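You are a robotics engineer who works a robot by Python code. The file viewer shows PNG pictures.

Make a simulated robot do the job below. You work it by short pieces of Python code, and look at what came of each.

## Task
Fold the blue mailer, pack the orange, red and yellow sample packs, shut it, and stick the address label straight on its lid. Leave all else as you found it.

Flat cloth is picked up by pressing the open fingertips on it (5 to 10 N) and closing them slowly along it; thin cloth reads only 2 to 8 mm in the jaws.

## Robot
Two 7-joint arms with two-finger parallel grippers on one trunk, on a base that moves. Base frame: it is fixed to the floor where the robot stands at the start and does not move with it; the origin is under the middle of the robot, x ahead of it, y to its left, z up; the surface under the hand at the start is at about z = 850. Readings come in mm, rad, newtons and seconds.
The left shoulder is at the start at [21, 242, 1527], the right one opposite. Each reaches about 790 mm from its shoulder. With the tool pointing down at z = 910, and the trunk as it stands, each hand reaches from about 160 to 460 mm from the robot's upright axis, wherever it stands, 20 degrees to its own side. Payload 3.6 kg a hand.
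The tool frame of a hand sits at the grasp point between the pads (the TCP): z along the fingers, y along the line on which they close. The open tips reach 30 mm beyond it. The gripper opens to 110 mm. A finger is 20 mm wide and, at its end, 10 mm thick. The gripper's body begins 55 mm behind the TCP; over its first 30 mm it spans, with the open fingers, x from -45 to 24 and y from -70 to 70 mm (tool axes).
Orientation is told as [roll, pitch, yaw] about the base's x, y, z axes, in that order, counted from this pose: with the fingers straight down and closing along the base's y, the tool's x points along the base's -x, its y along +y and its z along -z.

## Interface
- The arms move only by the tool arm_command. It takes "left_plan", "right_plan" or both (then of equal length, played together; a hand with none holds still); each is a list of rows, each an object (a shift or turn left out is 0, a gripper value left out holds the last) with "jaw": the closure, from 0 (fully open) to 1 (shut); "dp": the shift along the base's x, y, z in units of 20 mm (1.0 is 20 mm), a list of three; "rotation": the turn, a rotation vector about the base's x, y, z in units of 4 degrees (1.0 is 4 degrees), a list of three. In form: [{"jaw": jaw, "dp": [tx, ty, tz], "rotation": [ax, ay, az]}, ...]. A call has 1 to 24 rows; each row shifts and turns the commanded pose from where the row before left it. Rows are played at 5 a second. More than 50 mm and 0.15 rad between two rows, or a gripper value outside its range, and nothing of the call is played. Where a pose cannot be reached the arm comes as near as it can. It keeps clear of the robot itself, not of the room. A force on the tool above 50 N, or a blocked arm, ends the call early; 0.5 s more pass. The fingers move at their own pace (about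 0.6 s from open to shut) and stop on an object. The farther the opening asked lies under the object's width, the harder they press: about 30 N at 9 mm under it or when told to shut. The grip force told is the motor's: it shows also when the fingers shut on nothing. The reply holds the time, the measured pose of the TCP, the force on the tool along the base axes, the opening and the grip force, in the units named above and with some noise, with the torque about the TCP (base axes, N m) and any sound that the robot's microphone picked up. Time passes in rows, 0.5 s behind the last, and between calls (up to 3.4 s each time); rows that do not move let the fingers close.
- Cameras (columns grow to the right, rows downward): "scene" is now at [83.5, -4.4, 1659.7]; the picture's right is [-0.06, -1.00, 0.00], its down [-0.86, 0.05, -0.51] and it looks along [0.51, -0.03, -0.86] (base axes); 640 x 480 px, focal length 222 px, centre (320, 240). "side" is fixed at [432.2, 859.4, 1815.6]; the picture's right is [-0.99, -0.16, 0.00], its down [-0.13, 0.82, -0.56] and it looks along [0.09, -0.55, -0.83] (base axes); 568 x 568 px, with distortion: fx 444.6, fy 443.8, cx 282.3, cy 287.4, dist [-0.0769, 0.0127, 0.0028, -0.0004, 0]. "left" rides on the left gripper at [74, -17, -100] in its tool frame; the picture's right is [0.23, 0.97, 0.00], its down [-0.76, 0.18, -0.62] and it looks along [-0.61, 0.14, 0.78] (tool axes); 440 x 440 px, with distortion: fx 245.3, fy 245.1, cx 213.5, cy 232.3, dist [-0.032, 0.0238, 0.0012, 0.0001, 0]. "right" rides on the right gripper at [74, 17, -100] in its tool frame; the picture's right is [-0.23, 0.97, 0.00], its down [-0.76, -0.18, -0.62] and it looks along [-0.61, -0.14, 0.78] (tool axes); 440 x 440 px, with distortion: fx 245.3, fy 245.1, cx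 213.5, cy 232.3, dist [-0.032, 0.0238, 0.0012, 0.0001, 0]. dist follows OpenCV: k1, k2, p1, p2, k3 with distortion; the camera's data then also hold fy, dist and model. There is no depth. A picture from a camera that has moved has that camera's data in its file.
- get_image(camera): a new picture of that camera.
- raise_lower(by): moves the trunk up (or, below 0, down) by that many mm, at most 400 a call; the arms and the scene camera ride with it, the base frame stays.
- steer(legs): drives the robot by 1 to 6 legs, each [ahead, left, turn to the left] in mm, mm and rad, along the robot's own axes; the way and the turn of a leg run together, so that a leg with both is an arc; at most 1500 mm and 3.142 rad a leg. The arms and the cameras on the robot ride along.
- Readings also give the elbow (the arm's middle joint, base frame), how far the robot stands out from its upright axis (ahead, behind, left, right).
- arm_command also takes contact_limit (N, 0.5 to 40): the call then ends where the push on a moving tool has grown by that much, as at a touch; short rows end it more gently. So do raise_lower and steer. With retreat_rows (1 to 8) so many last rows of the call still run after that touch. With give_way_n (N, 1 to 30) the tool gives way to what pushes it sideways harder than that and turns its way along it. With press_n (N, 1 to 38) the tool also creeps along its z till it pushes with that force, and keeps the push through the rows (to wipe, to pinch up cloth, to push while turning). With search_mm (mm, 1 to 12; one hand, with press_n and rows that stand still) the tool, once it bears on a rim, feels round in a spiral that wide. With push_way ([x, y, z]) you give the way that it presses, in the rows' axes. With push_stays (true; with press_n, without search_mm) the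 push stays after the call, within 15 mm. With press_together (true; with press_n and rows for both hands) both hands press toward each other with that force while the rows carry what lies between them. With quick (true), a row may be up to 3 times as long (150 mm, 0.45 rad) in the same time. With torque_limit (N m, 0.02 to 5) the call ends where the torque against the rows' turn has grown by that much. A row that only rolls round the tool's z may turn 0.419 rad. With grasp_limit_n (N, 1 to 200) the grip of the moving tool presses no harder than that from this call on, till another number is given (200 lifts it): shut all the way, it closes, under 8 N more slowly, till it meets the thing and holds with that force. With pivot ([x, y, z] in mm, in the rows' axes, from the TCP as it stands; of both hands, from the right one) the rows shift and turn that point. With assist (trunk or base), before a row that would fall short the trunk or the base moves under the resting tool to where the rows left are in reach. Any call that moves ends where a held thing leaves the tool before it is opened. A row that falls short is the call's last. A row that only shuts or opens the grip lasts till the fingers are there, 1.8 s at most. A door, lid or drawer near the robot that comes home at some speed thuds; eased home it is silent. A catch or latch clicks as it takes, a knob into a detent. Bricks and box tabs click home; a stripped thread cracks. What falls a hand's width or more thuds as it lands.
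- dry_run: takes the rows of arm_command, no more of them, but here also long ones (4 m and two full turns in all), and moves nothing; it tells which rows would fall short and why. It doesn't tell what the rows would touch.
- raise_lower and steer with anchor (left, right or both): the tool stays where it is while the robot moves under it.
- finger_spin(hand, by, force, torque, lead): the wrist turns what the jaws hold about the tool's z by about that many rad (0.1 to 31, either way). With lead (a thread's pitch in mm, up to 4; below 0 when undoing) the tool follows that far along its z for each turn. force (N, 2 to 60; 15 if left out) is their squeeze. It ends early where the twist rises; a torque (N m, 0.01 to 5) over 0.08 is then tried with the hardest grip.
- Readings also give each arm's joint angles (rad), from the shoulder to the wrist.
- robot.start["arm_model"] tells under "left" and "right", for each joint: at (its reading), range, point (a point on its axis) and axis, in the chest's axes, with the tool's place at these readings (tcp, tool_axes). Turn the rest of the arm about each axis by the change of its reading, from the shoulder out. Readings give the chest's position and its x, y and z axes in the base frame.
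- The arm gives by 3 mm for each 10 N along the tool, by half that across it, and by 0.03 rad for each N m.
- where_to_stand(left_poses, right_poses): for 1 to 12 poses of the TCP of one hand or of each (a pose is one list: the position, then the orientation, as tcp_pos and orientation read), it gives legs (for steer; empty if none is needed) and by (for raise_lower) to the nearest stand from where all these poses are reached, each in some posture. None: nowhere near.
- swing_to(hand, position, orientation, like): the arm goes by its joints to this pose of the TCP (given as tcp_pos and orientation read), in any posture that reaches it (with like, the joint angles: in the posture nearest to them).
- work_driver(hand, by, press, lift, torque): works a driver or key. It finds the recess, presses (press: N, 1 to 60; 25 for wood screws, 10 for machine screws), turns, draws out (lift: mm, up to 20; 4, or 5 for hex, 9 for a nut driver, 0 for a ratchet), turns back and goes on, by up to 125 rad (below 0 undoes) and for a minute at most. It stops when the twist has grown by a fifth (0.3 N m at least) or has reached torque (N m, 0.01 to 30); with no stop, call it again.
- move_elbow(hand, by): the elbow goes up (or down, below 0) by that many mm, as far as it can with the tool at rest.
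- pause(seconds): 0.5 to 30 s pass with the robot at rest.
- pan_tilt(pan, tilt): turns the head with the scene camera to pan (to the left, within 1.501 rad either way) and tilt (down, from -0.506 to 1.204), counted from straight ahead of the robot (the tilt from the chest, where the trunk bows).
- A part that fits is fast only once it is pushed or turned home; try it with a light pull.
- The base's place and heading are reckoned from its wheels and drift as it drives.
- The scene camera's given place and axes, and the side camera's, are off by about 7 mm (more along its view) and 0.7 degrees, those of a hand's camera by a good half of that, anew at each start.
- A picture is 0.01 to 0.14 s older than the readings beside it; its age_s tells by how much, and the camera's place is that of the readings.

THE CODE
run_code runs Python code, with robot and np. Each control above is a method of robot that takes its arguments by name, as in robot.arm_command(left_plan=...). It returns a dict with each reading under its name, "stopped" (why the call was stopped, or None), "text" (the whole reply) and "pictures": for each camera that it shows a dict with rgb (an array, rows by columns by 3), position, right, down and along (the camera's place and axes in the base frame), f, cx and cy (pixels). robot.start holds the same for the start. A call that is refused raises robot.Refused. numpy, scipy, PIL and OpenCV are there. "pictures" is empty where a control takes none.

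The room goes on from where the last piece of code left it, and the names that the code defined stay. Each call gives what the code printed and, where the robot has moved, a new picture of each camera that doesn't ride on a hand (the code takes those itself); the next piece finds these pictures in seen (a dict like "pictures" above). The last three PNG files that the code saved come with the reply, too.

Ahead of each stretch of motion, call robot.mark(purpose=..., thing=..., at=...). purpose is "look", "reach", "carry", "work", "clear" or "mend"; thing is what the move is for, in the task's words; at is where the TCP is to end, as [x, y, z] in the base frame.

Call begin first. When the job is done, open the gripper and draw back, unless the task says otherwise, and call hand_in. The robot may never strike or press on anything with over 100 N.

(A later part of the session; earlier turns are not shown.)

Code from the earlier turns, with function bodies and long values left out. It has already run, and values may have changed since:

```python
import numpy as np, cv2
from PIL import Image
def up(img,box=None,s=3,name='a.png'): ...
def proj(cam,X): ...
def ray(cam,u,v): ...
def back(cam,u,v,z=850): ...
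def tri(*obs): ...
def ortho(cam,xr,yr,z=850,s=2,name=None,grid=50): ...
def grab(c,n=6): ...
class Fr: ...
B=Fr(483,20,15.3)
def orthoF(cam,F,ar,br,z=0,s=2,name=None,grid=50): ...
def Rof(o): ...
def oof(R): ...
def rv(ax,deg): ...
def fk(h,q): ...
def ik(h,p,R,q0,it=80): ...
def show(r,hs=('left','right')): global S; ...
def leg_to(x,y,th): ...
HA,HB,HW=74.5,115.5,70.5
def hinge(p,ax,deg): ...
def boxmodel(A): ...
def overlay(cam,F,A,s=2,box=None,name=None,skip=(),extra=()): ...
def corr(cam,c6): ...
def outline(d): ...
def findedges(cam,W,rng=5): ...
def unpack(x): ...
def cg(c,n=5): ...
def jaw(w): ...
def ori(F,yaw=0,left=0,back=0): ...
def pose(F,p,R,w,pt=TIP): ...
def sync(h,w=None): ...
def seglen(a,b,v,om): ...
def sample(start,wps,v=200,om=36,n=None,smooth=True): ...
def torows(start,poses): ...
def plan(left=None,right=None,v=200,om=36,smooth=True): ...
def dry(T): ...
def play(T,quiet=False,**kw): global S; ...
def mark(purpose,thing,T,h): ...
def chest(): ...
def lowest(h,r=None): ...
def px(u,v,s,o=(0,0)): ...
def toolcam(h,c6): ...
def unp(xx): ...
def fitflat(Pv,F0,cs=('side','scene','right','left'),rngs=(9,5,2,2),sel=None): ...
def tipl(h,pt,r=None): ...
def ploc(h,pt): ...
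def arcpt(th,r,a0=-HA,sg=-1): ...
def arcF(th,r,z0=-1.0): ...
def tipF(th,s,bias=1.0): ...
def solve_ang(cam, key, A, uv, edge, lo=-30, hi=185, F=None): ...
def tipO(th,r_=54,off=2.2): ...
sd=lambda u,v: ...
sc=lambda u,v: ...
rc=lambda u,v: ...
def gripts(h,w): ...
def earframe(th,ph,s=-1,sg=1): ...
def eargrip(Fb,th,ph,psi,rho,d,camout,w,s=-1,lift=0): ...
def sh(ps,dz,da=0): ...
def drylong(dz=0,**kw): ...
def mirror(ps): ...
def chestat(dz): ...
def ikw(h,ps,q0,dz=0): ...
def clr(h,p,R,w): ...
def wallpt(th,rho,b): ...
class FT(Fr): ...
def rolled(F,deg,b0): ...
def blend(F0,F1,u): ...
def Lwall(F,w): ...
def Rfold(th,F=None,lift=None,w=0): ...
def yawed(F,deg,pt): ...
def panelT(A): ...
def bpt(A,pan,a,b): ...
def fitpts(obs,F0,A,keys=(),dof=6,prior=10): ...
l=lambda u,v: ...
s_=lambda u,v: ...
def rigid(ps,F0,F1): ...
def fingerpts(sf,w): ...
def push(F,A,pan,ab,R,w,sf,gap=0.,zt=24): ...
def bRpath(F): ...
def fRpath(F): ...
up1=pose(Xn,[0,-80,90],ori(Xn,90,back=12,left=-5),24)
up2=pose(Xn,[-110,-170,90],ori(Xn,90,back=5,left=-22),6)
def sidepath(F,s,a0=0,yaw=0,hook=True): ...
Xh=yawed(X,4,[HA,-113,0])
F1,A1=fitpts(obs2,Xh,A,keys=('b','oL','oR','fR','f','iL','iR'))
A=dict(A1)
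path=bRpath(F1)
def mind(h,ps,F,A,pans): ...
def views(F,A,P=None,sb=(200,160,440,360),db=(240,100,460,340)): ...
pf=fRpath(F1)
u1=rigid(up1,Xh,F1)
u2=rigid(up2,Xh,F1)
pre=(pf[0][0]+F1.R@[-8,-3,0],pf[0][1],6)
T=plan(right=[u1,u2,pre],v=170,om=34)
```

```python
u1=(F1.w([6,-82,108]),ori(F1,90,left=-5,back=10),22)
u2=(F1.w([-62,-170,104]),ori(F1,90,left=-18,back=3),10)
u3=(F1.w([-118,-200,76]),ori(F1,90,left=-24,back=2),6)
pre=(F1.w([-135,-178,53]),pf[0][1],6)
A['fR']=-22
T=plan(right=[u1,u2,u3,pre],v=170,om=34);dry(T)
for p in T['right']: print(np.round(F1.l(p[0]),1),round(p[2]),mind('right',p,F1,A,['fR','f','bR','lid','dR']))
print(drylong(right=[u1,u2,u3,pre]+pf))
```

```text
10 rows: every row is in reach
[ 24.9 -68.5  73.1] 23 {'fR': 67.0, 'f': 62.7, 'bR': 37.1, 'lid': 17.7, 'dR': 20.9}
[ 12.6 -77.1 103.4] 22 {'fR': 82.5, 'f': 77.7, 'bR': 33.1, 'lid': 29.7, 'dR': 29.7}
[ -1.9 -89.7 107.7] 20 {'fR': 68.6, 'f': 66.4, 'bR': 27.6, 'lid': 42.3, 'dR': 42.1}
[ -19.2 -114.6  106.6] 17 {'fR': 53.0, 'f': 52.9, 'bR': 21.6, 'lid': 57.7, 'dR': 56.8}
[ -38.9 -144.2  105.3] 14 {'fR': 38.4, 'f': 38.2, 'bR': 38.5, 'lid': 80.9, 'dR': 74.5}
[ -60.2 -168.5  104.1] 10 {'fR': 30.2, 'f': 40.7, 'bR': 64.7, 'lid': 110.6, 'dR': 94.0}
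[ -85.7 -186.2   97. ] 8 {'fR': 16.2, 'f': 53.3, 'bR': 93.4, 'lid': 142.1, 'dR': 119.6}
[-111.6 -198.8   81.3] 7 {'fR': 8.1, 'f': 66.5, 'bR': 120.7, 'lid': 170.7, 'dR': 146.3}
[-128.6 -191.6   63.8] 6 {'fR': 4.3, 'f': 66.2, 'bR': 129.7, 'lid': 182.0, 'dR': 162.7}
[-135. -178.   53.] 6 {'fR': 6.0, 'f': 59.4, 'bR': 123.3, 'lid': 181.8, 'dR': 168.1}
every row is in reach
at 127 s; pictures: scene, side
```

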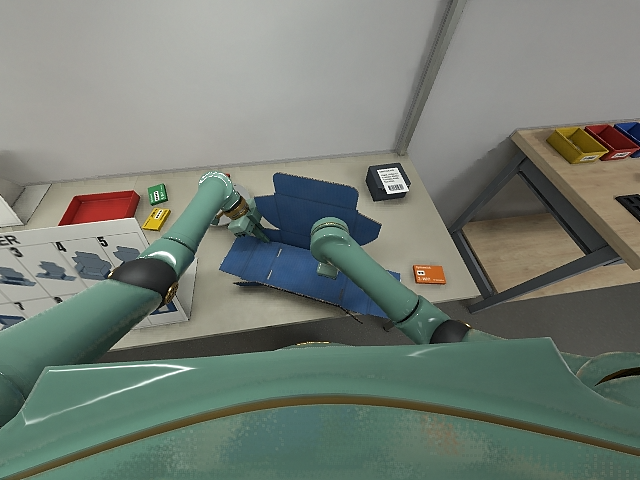

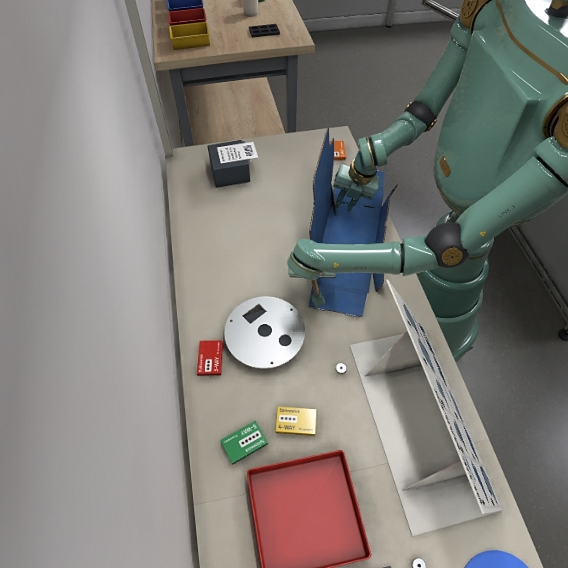

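```python
u3=(F1.w([-121,-203,78]),ori(F1,90,left=-24,back=2),6)
pre=(F1.w([-138,-178,53]),pf[0][1],6)
T=plan(right=[u1,u2,u3,pre],v=150,om=34)
if dry(T):
    mark('reach','blue mailer: right front ear',T,'right')
    r=play(T)
    P={c:cg(c) for c in ('scene','side','left','right')}
    views(F1,A)
```

```text
11 rows: every row is in reach
t 129.7 stopped None
left B [ 22.3 157.9  34.8] rpy [ -6.9 -27.6 -99. ] F [-1.3  3.7 20.9] M [-0.35  0.14 -0.19] open 2.7 11.8 elb [-217.  290.  266.] q [ 0.69  0.16 -0.41  0.86  1.46 -1.89 -0.99]
right B [-293.3 -102.8   69.2] rpy [ -3.7 -22.1  70.3] F [0.  0.4 0. ] M [ 0.01 -0.03  0.01] open 7.7 0.0 elb [-565. -334.  232.] q [-0.52  0.37 -0.51  2.38  0.66 -1.63 -0.11]
  > right joints allow a turn about the tool's z of: [1.047, -4.538]
  > stops so far: 1, the hardest at 51 N
  right meas-cmd [-0.1 -0.1  1.2] [ 0.3 -0.4  0.1]
at 130 s; pictures: scene, side, a.png, b.png, c.png
```

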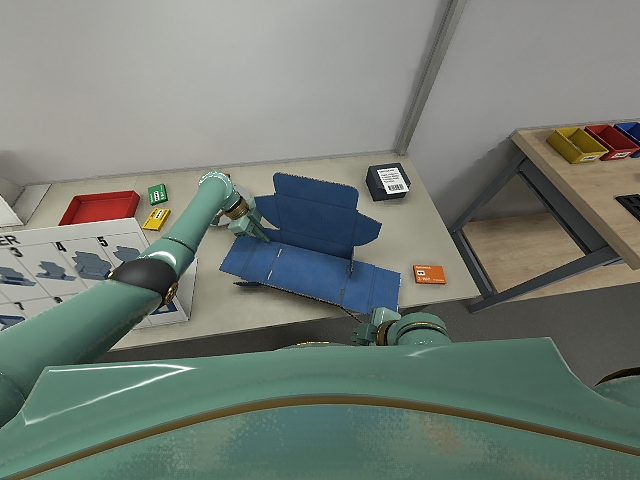

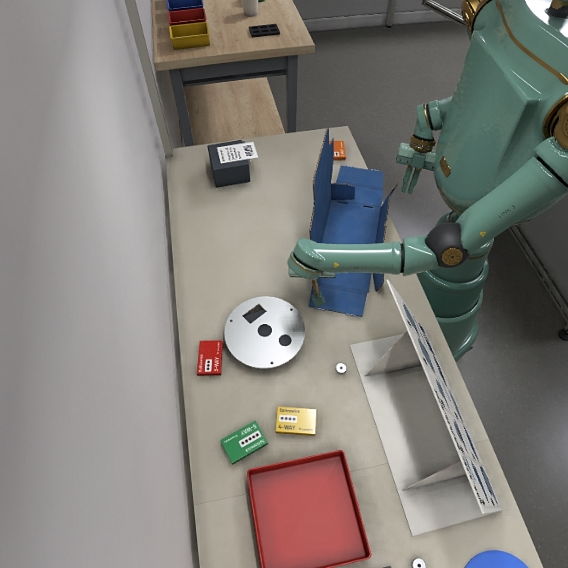

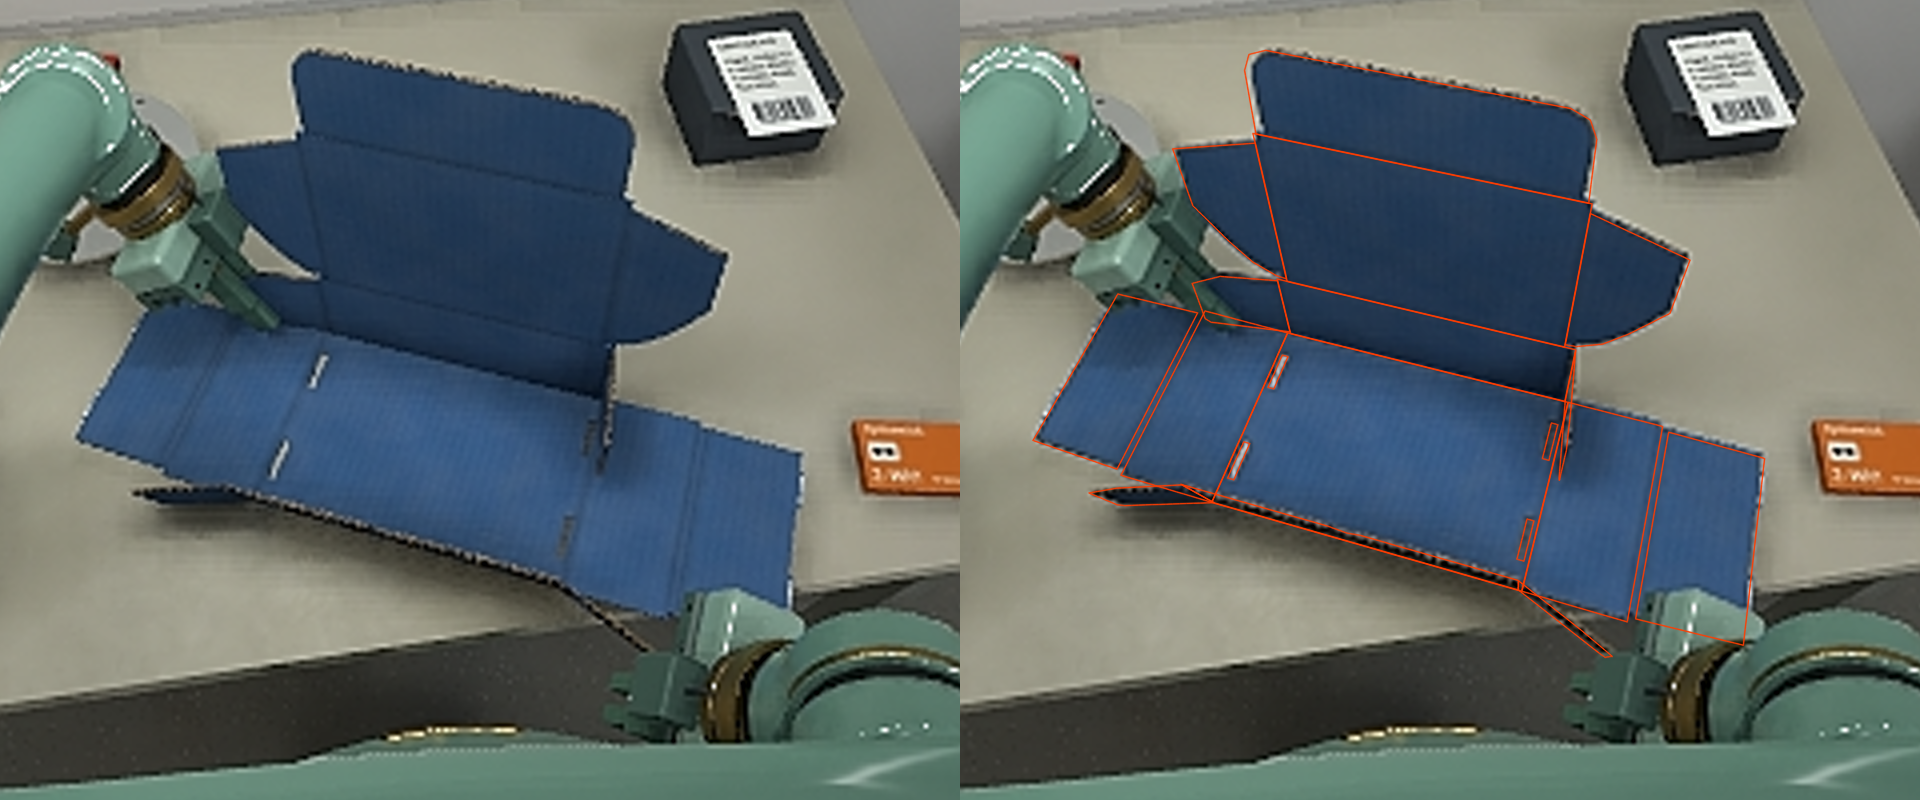

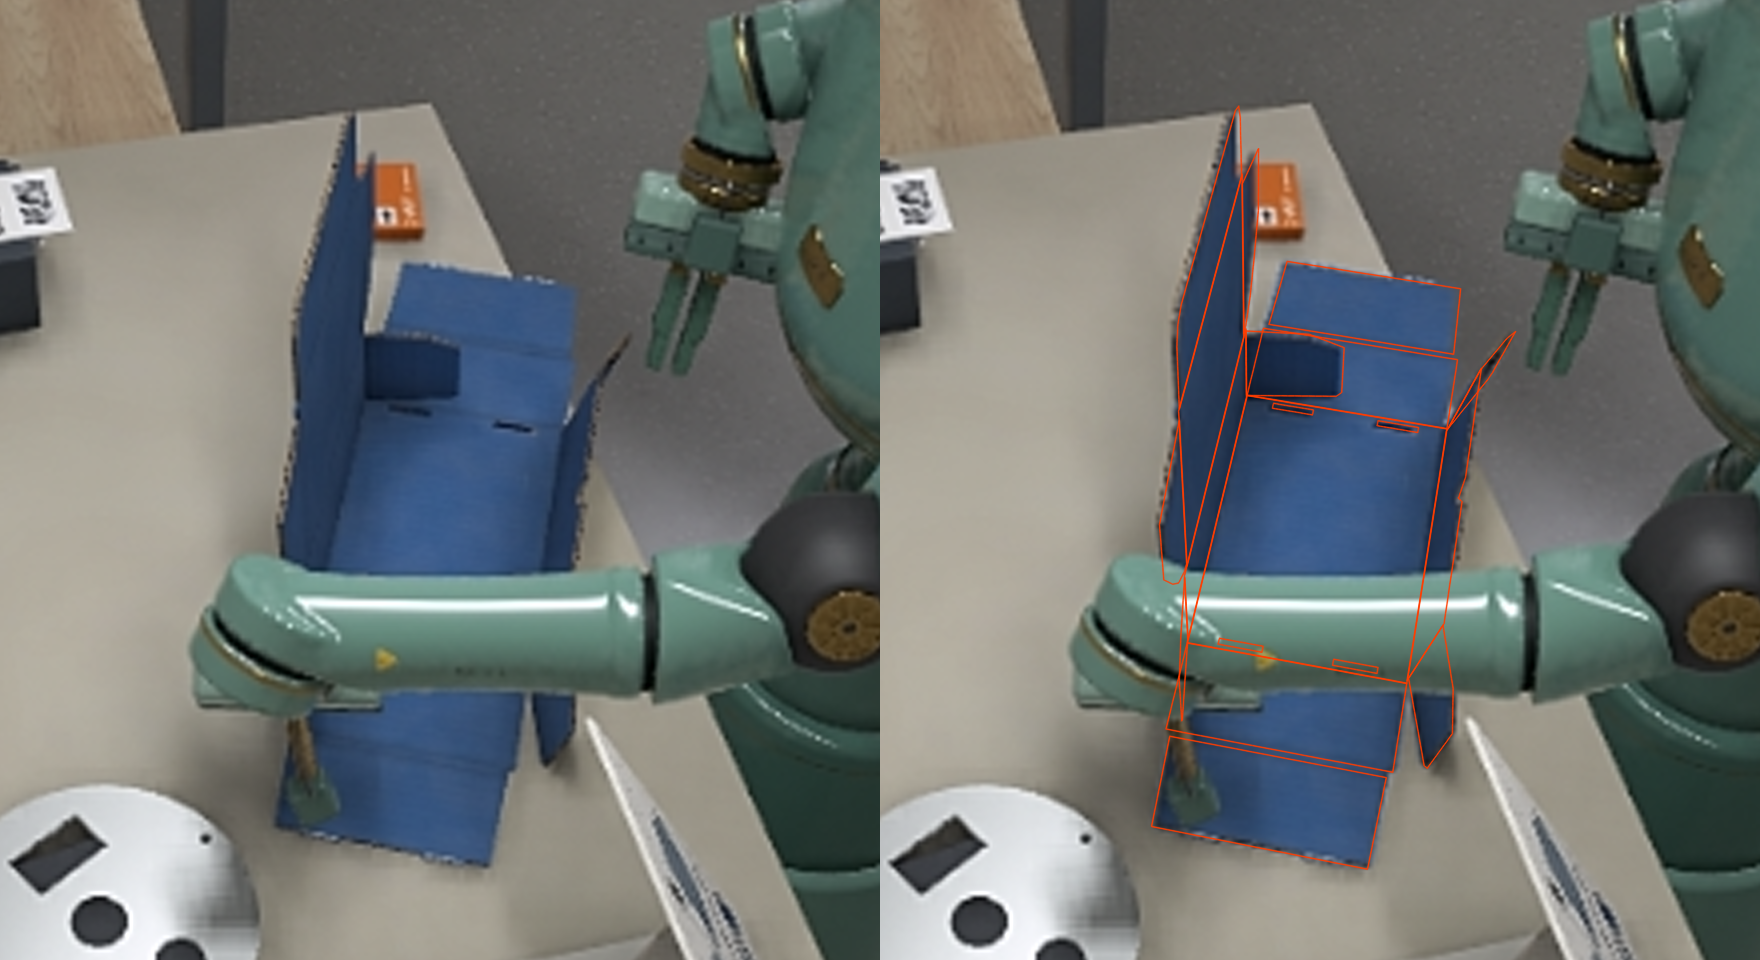

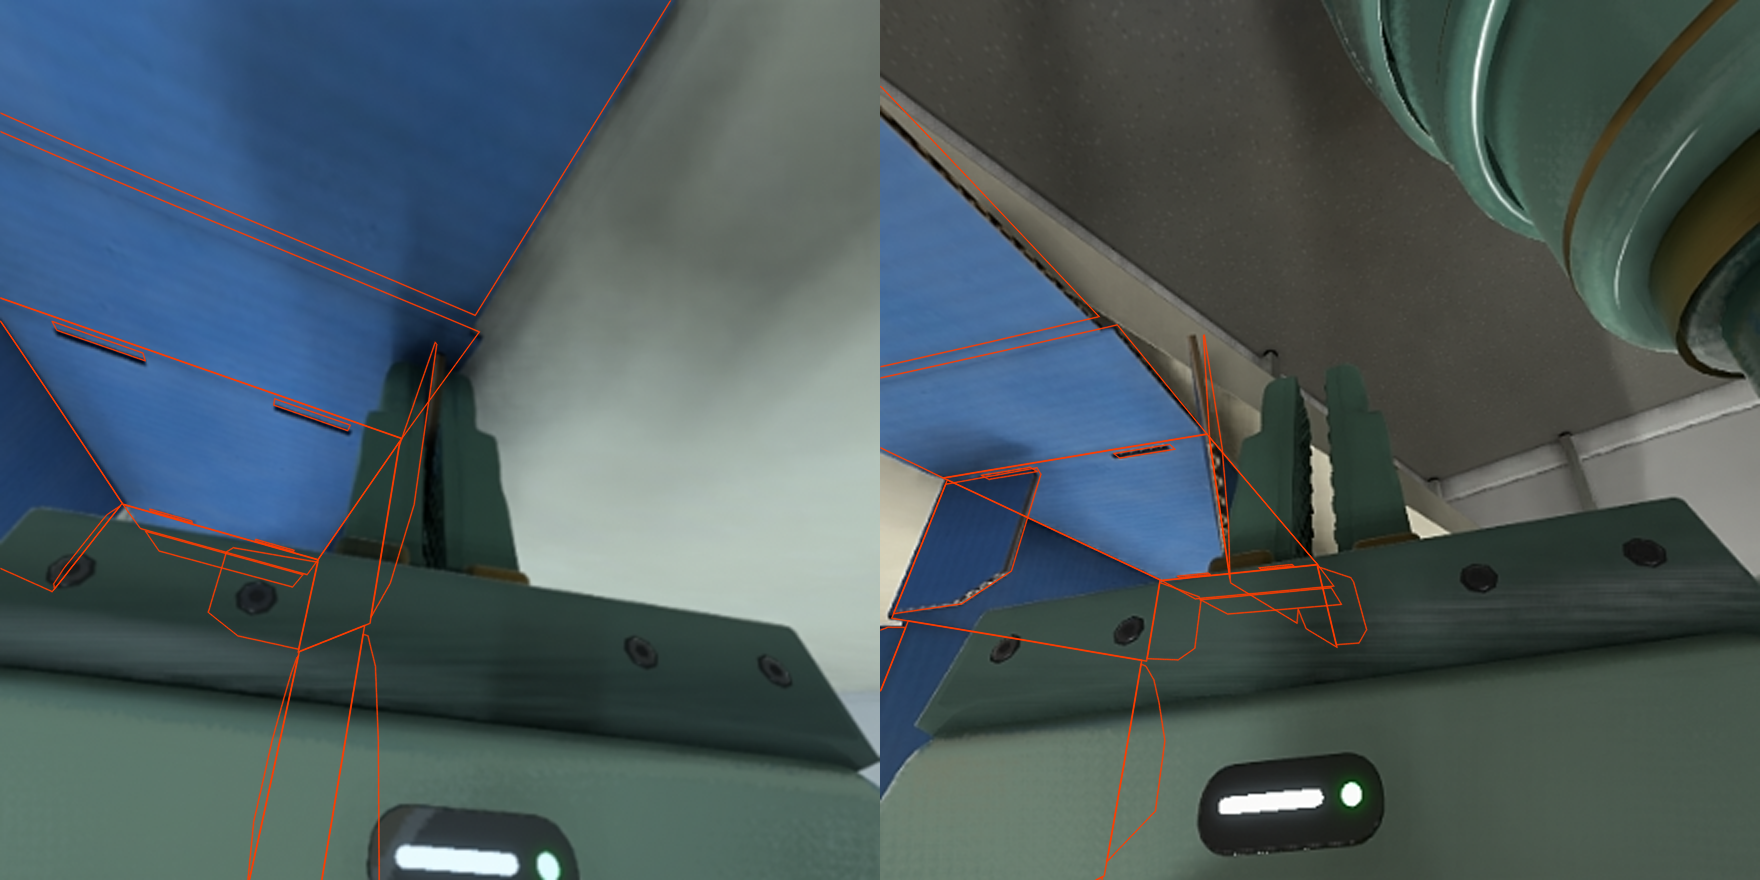

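```python
F2=rigid((F1.o,F1.R,0),Xh,yawed(Xh,0.5,[74,150,0]));F2=FT(F2[0],F2[1])
pf=fRpath(F2)
T=plan(right=pf[1:],v=100,om=30)
if dry(T):
    mark('work','blue mailer: fold the right front ear in',T,'right')
    r=play(T)
    P={c:cg(c) for c in ('scene','side','left','right')}
    views(F2,{**A,'fR':168})
```

```text
10 rows: every row is in reach
t 132.1 stopped None
left B [ 21.1 158.5  33.5] rpy [ -6.9 -27.6 -98.8] F [-2.   0.7 21.6] M [-0.3   0.13 -0.11] open 2.6 11.4 elb [-216.  288.  269.] q [ 0.7   0.16 -0.41  0.85  1.46 -1.88 -0.99]
right B [-204.6  -18.1   71.1] rpy [-9.9 -1.8 71.2] F [ 0.4 -0.4  0.3] M [-0.02 -0.01  0.  ] open 22.4 0.4 elb [-441. -207.  184.] q [-0.06 -0.03 -0.78  1.99  0.59 -2.29  0.29]
  > right joints allow a turn about the tool's z of: [0.0, -4.189]
  > stops so far: 1, the hardest at 51 N
  right meas-cmd [-1.7  0.4  0.4] [-0.  -0.5  0.4]
at 132 s; pictures: scene, side, a.png, b.png, c.png
```

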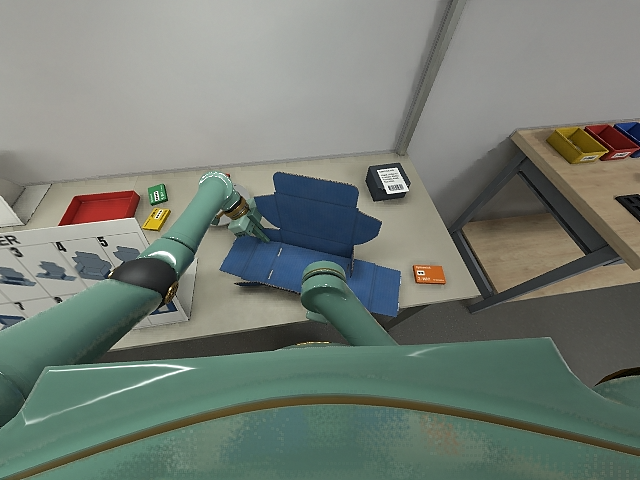

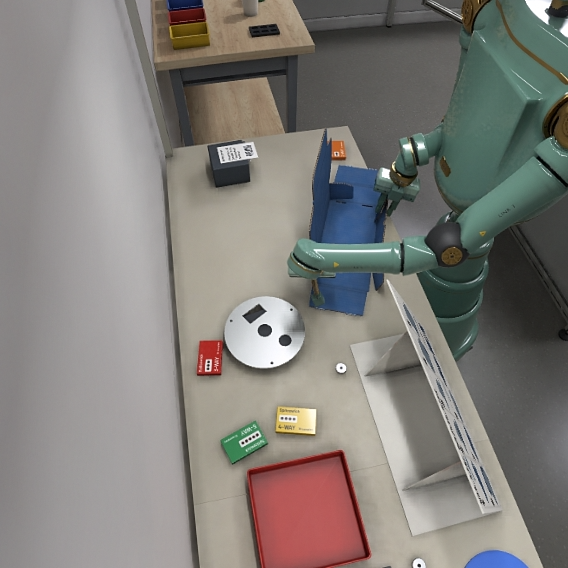

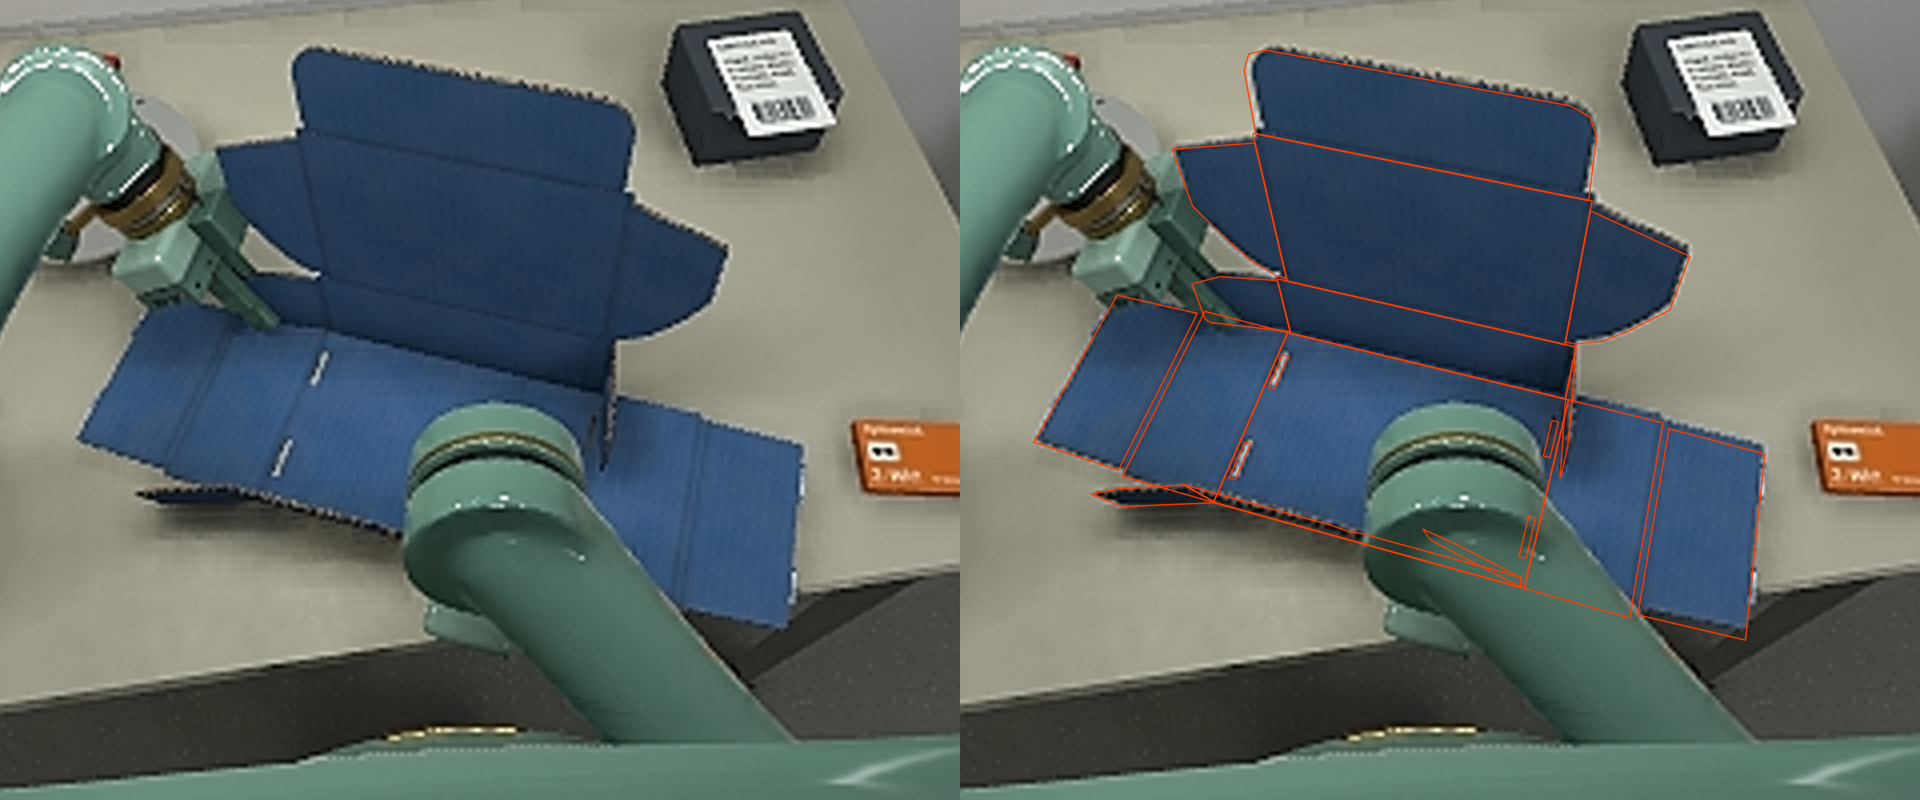

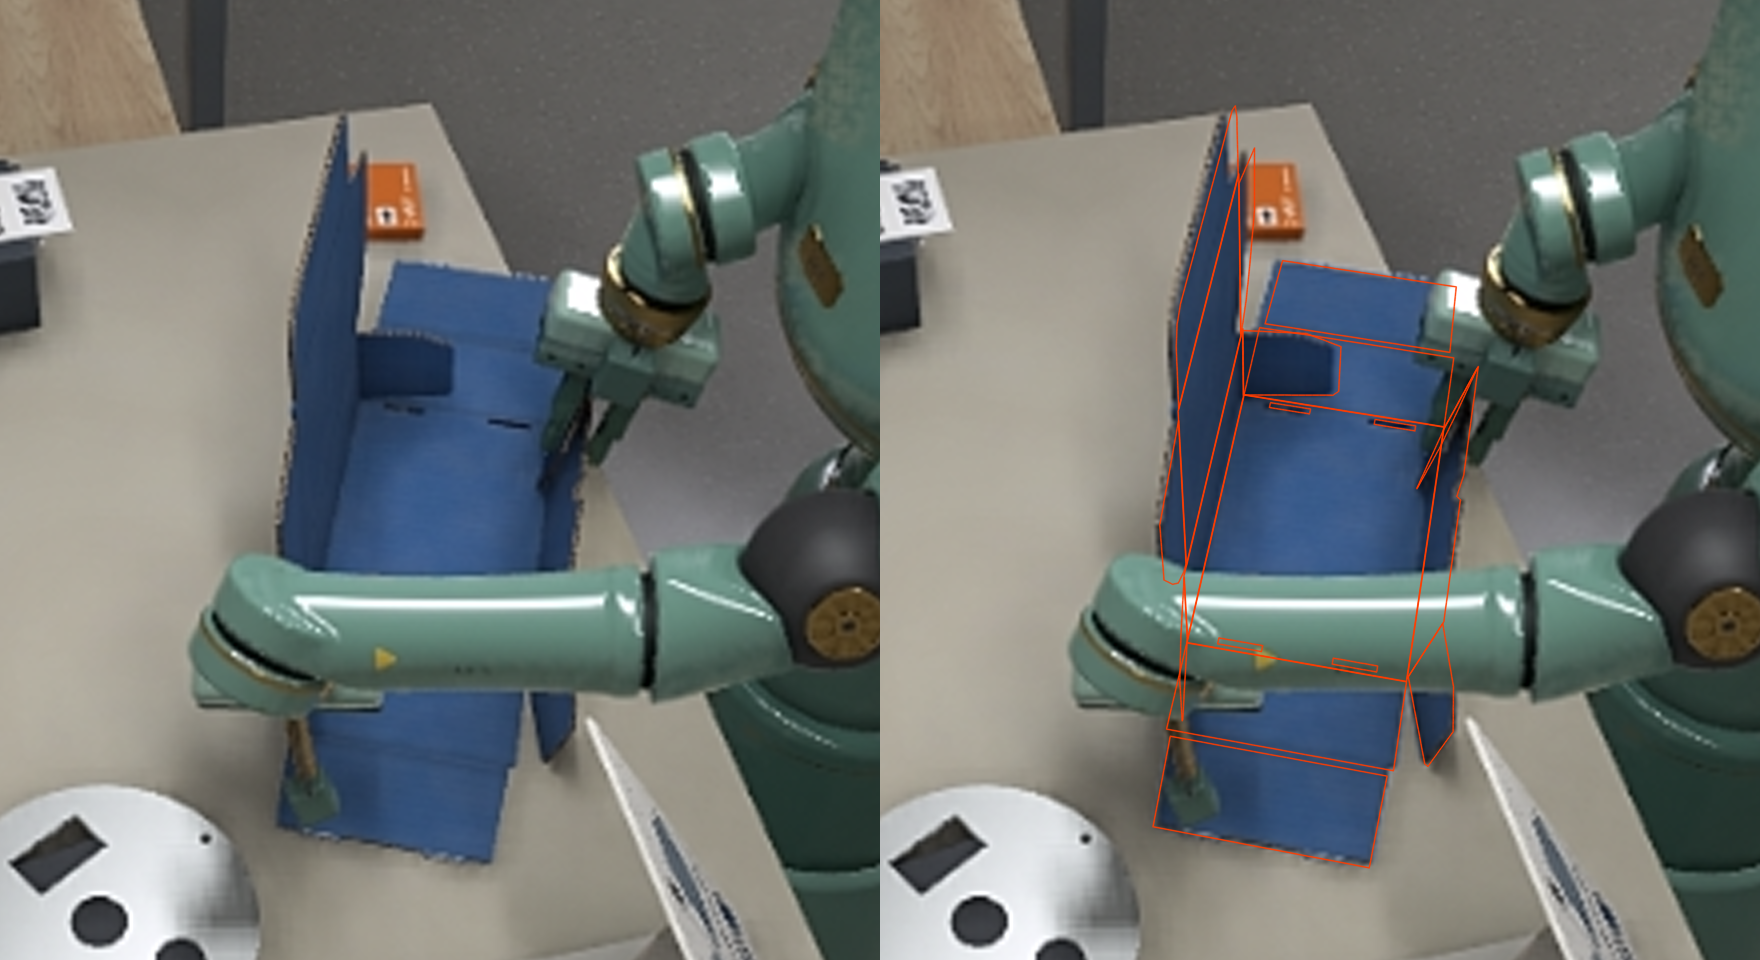

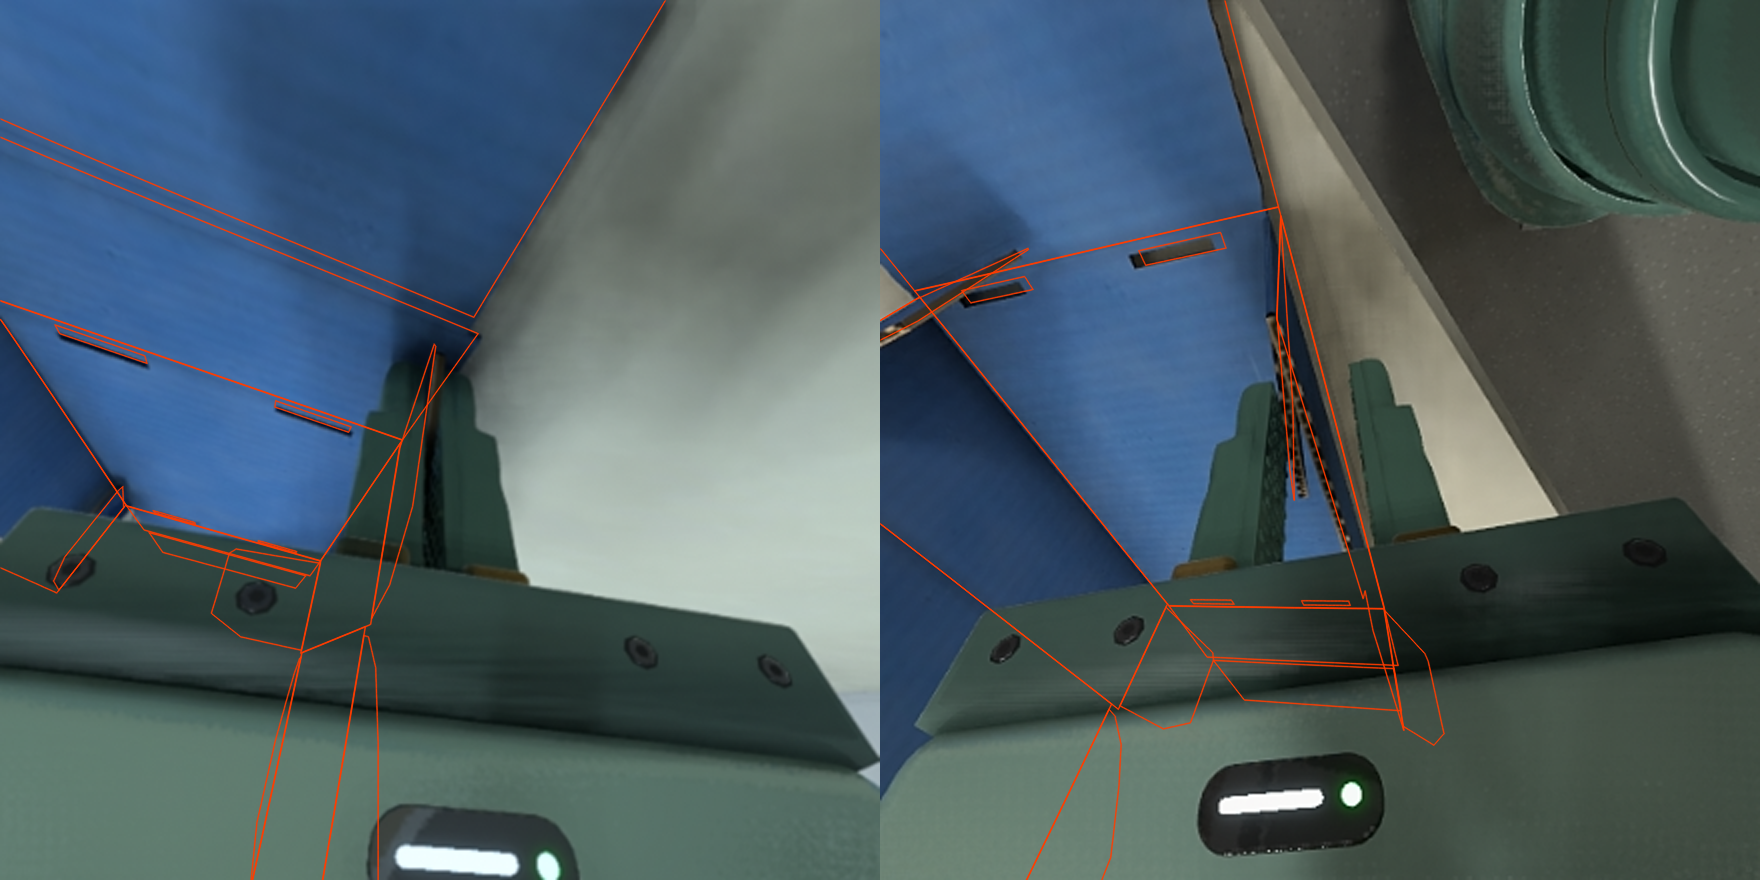

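```python
o1=(200,160);o2=(240,100)
sc_=P['scene'];sd_=P['side']
obs=[(sc_,('floor',39,109.5),px(320,368,4,o1)),(sc_,('floor',-39,109.5),px(283,458,4,o1)),(sc_,('iL',-68.5,262.3),px(78,438,4,o1)),(sc_,('iR',-68.5,-262.3),px(786,628,4,o1)),(sc_,('iR',68.5,-262.3),px(804,445,4,o1)),
(sd_,('floor',39,-109.5),px(405,409,4,o2)),(sd_,('floor',-39,-109.5),px(510,424,4,o2)),(sd_,('iR',68.5,-262.3),px(396,261,4,o2)),(sd_,('iL',-68.5,262.3),px(492,863,4,o2)),
(P['left'],('floor',-39,109.5),px(104,349,2)),(P['left'],('floor',39,109.5),px(314,422,2)),(P['right'],('floor',-39,-109.5),px(1172-880,252,2)),(P['right'],('floor',39,-109.5),px(993-880,295,2))]
F3,A3=fitpts(obs,F2,A,keys=('oL','oR'))
A=dict(A3);A['fR']=86
for a_,b_ in ((HA,HB),(-HA,HB),(HA,-HB),(-HA,-HB)): print(a_,b_,np.round(B.l(F3.w([a_,b_,0])),1))
for a_ in (-68,-55,0,68): print(a_,np.round(B.l(F3.w(bpt(A,'iR',a_,-262.3))),1))
# table front edge from the scene picture
for u,v in ((0,708),(200,676),(400,646),(830,583),(955,566)): print(np.round(B.l(back(sc_,*px(u,v,4,o1),850.5)),1))
sp=sidepath(F3,-1,-55)
def tabclr(h,p,R,w):
    G=np.vstack([fingerpts(-1,w),fingerpts(1,w)]+list(gripts(h,w).values()));Q=B.l(G@R.T+p)
    da=np.maximum((-240-0.1*Q[:,1])-Q[:,0],0);dz=np.maximum(Q[:,2]-1,0);return round(float(np.hypot(da,dz).min()),1)
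for p in sp: print(np.round(F3.l(p[0]),1),round(p[2],1),np.round(B.l(p[0])),tabclr('right',*p),clr('right',*p),mind('right',p,F3,A,['f','b','lid','dR','fR','bR']))
```

```text
fit [ 2.6  0.9  0.6  0.5  0.7 -0.3] {'oL': 2.0, 'oR': 1.0} res [-0.8 -0.1 -0.9 -0.2 -1.3  0.6 -0.4  0.6 -0.5 -0.1 -0.2 -0.1 -0.2  0.2 -0.2 -0.5 -0.5  0.  -0.3  0.1  0.4 -0.3  0.2 -0.2 -0.8 -0.4]
74.5 115.5 [  6.2 101.4   3.2]
-74.5 115.5 [-135.   148.7    4.1]
74.5 -115.5 [ -67.1 -117.6    9.6]
-74.5 -115.5 [-208.4  -70.2   10.4]
-68 [-248.7 -211.2   20.3]
-55 [-236.4 -215.3   20.2]
0 [-184.2 -232.8   19.9]
68 [-119.7 -254.4   19.5]
[-266.2  302.9    0.5]
[-253.5  175.8    0.5]
[-241.7   43.7    0.5]
[-215.7 -257.3    0.5]
[-208.6 -349.2    0.5]
[ -55.  -279.3    5.2] 2 [-242. -232.   20.] 5.3 {'tab': -11, 'orange': 75, 'disp': 365, 'label': 333, 'disc': 516} {'f': 143.3, 'b': 185.7, 'lid': 195.0, 'dR': 160.8, 'fR': 140.8, 'bR': 143.3}
[ -55.  -272.    50.1] 2 [-239. -224.   65.] 33.8 {'tab': 33, 'orange': 100, 'disp': 367, 'label': 335, 'disc': 508} {'f': 135.7, 'b': 180.8, 'lid': 190.9, 'dR': 147.4, 'fR': 131.1, 'bR': 134.7}
[ -44.  -240.7  101.3] 2 [-218. -196.  115.] 82.8 {'tab': 84, 'orange': 129, 'disp': 358, 'label': 328, 'disc': 476} {'f': 109.3, 'b': 153.5, 'lid': 159.0, 'dR': 122.5, 'fR': 99.4, 'bR': 105.3}
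[ -27.5 -198.8  132.3] 4 [-188. -161.  145.] 111.8 {'tab': 113, 'orange': 157, 'disp': 341, 'label': 313, 'disc': 435} {'f': 89.7, 'b': 121.7, 'lid': 120.7, 'dR': 88.4, 'fR': 69.9, 'bR': 79.0}
[ -11.  -155.4  145.1] 15 [-159. -125.  156.] 120.5 {'tab': 121, 'orange': 186, 'disp': 322, 'label': 295, 'disc': 388} {'f': 86.3, 'b': 97.0, 'lid': 82.1, 'dR': 61.1, 'fR': 54.6, 'bR': 61.3}
[   0.  -124.5  140.1] 36 [-139.  -99.  150.] 110.5 {'tab': 112, 'orange': 200, 'disp': 305, 'label': 282, 'disc': 348} {'f': 85.4, 'b': 78.1, 'lid': 53.1, 'dR': 43.7, 'fR': 40.0, 'bR': 42.1}
[   0.  -110.5  120.1] 54 [-134.  -86.  130.] 87.8 {'tab': 89, 'orange': 193, 'disp': 296, 'label': 274, 'disc': 324} {'f': 78.2, 'b': 70.5, 'lid': 44.4, 'dR': 41.6, 'fR': 18.2, 'bR': 20.6}
[  -0.  -100.1   95.9] 61.5 [-131.  -77.  105.] 63.0 {'tab': 64, 'orange': 188, 'disp': 288, 'label': 267, 'disc': 308} {'f': 72.9, 'b': 67.7, 'lid': 41.1, 'dR': 39.9, 'fR': 4.1, 'bR': 0.0}
[  0.  -98.8  80.5] 56.3 [-131.  -76.   90.] 49.9 {'tab': 51, 'orange': 184, 'disp': 284, 'label': 263, 'disc': 308} {'f': 70.3, 'b': 66.5, 'lid': 39.9, 'dR': 38.9, 'fR': 1.4, 'bR': 0.0}
[   0.  -100.3   68.3] 46.7 [-132.  -78.   78.] 41.2 {'tab': 42, 'orange': 182, 'disp': 282, 'label': 261, 'disc': 315} {'f': 68.5, 'b': 65.8, 'lid': 38.9, 'dR': 38.2, 'fR': 0.0, 'bR': 0.0}
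[  -0.  -104.2   59. ] 32.9 [-133.  -82.   69.] 35.3 {'tab': 36, 'orange': 179, 'disp': 281, 'label': 260, 'disc': 315} {'f': 67.2, 'b': 65.3, 'lid': 38.2, 'dR': 37.8, 'fR': 0.0, 'bR': 0.0}
[   0.  -108.2   54.7] 20.6 [-135.  -86.   64.] 32.9 {'tab': 34, 'orange': 179, 'disp': 280, 'label': 260, 'disc': 313} {'f': 66.6, 'b': 62.9, 'lid': 37.8, 'dR': 37.6, 'fR': 0.0, 'bR': 0.0}
[  -0.  -110.5   53.3] 12.8 [-135.  -88.   63.] 31.6 {'tab': 33, 'orange': 180, 'disp': 280, 'label': 260, 'disc': 312} {'f': 66.4, 'b': 61.8, 'lid': 37.6, 'dR': 37.6, 'fR': 0.0, 'bR': 0.0}
at 132 s; pictures: none, as the robot has not moved
```

```python
W=[(F3.w([-78,-72,84]),ori(F3,90,left=-4,back=10),34),(F3.w([-68,-104,106]),ori(F3,86,left=-10,back=5),34),(F3.w([-52,-205,98]),ori(F3,48,left=-22),14),(F3.w([-52,-290,52]),ori(F3,6,left=-35),2),(F3.w([-55,-298,9]),ori(F3,0,left=-35),2)]
T=plan(right=W,v=170,om=36);dry(T)
for p in T['right']: print(np.round(F3.l(p[0]),1),round(p[2]),tabclr('right',*p),clr('right',*p)['orange'],mind('right',p,F3,A,['fR','f','bR','iR','oR','dR']))
print(drylong(right=W+sp))
```

```text
17 rows: every row is in reach
[-80.5 -69.3  77.3] 30 51.4 254 {'fR': 33.9, 'f': 5.4, 'bR': 74.6, 'iR': 124.2, 'oR': 59.2, 'dR': 119.7}
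[-71.9 -87.9  99.8] 34 74.6 245 {'fR': 18.4, 'f': 0.6, 'bR': 60.4, 'iR': 118.9, 'oR': 69.3, 'dR': 109.7}
[ -66.4 -111.6  105.8] 33 82.4 224 {'fR': 2.3, 'f': 2.7, 'bR': 53.5, 'iR': 103.6, 'oR': 71.7, 'dR': 99.3}
[ -62.6 -130.5  105. ] 29 83.2 206 {'fR': 4.4, 'f': 9.9, 'bR': 50.3, 'iR': 88.9, 'oR': 70.9, 'dR': 92.4}
[ -59.3 -148.1  103.9] 26 81.6 190 {'fR': 13.0, 'f': 18.9, 'bR': 50.6, 'iR': 77.4, 'oR': 68.6, 'dR': 86.8}
[ -56.5 -164.7  102.5] 23 79.7 177 {'fR': 25.8, 'f': 33.2, 'bR': 56.6, 'iR': 69.1, 'oR': 66.2, 'dR': 84.1}
[ -54.3 -180.5  101. ] 19 77.9 164 {'fR': 39.2, 'f': 47.9, 'bR': 66.4, 'iR': 64.1, 'oR': 63.9, 'dR': 89.3}
[ -52.7 -195.6   99.2] 16 76.1 154 {'fR': 52.9, 'f': 62.7, 'bR': 77.5, 'iR': 61.4, 'oR': 63.2, 'dR': 99.7}
[ -51.7 -210.5   97.2] 13 74.2 145 {'fR': 66.9, 'f': 77.2, 'bR': 88.6, 'iR': 58.9, 'oR': 65.1, 'dR': 105.8}
[ -51.1 -225.6   94. ] 11 71.4 137 {'fR': 81.3, 'f': 91.8, 'bR': 97.8, 'iR': 55.1, 'oR': 67.8, 'dR': 116.5}
[ -50.7 -240.6   89.4] 10 67.6 125 {'fR': 96.1, 'f': 106.4, 'bR': 107.8, 'iR': 50.1, 'oR': 70.3, 'dR': 127.9}
[ -50.6 -254.9   83.2] 8 63.4 115 {'fR': 110.6, 'f': 120.6, 'bR': 118.6, 'iR': 43.9, 'oR': 72.4, 'dR': 135.6}
[ -50.8 -268.    75.2] 6 57.9 106 {'fR': 124.2, 'f': 133.8, 'bR': 129.7, 'iR': 36.3, 'oR': 75.5, 'dR': 145.5}
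[ -51.2 -279.6   65.4] 4 48.9 99 {'fR': 136.5, 'f': 145.6, 'bR': 140.1, 'iR': 29.3, 'oR': 79.1, 'dR': 155.1}
[ -51.9 -289.    53.6] 2 38.9 94 {'fR': 146.9, 'f': 153.9, 'bR': 149.1, 'iR': 22.8, 'oR': 82.6, 'dR': 159.4}
[ -53.7 -295.6   27.6] 2 20.6 89 {'fR': 154.5, 'f': 159.2, 'bR': 155.7, 'iR': 8.2, 'oR': 83.5, 'dR': 165.8}
[ -55. -298.    9.] 2 13.6 83 {'fR': 158.7, 'f': 161.6, 'bR': 160.1, 'iR': 14.9, 'oR': 86.7, 'dR': 171.8}
every row is in reach
at 132 s; pictures: scene, side
```

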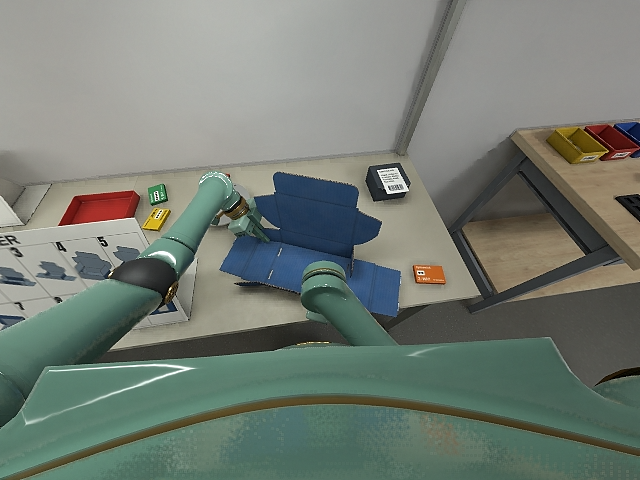

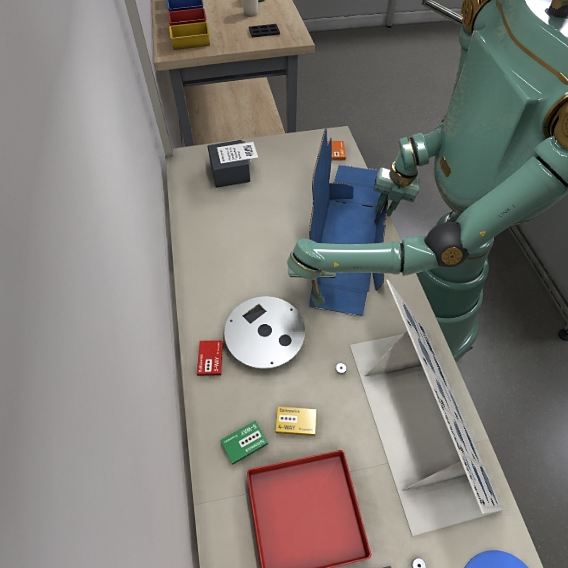

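```python
W=[(F3.w([-84,-69,92]),ori(F3,90,left=-4,back=9),34),(F3.w([-74,-98,116]),ori(F3,86,left=-10,back=4),32),(F3.w([-52,-205,100]),ori(F3,48,left=-22),14),(F3.w([-52,-292,52]),ori(F3,6,left=-35),2),(F3.w([-55,-298,9]),ori(F3,0,left=-35),2)]
T=plan(right=W,v=170,om=38);ok=dry(T)
m=[min(mind('right',p,F3,A,['fR','f','bR','iR','oR','dR']).values()) for p in T['right']];print(m)
if ok and min(m[1:])>3:
    mark('reach','blue mailer: edge of the right side wall',T,'right')
    r=play(T)
    P={c:cg(c) for c in ('scene','side','left','right')}
    views(F3,A)
```

```text
16 rows: every row is in reach
[9.2, 5.8, 12.7, 13.2, 18.2, 29.2, 43.6, 59.0, 57.8, 52.1, 45.5, 38.0, 31.2, 24.5, 9.1, 14.9]
t 137.0 stopped None
left B [ 21.1 158.3  33.5] rpy [ -6.9 -27.6 -98.7] F [-2.4  1.3 22.1] M [-0.25  0.12 -0.1 ] open 2.6 11.8 elb [-217.  285.  266.] q [ 0.7   0.16 -0.42  0.85  1.46 -1.88 -0.99]
right B [-248.9 -247.5   24.8] rpy [ 33.6  -0.2 -18.6] F [-0.7 -0.2 -0.4] M [ 0.01 -0.01 -0.01] open 2.4 0.0 elb [-453. -511.  349.] q [-0.3   1.13 -0.62  2.04  1.23 -0.63  0.97]
  > right joints allow a turn about the tool's z of: [2.094, -5.934]
  > stops so far: 1, the hardest at 51 N
  right meas-cmd [-1.3  1.7  0.5] [-0.  -0.5 -0. ]
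at 137 s; pictures: scene, side, a.png, b.png, c.png
```

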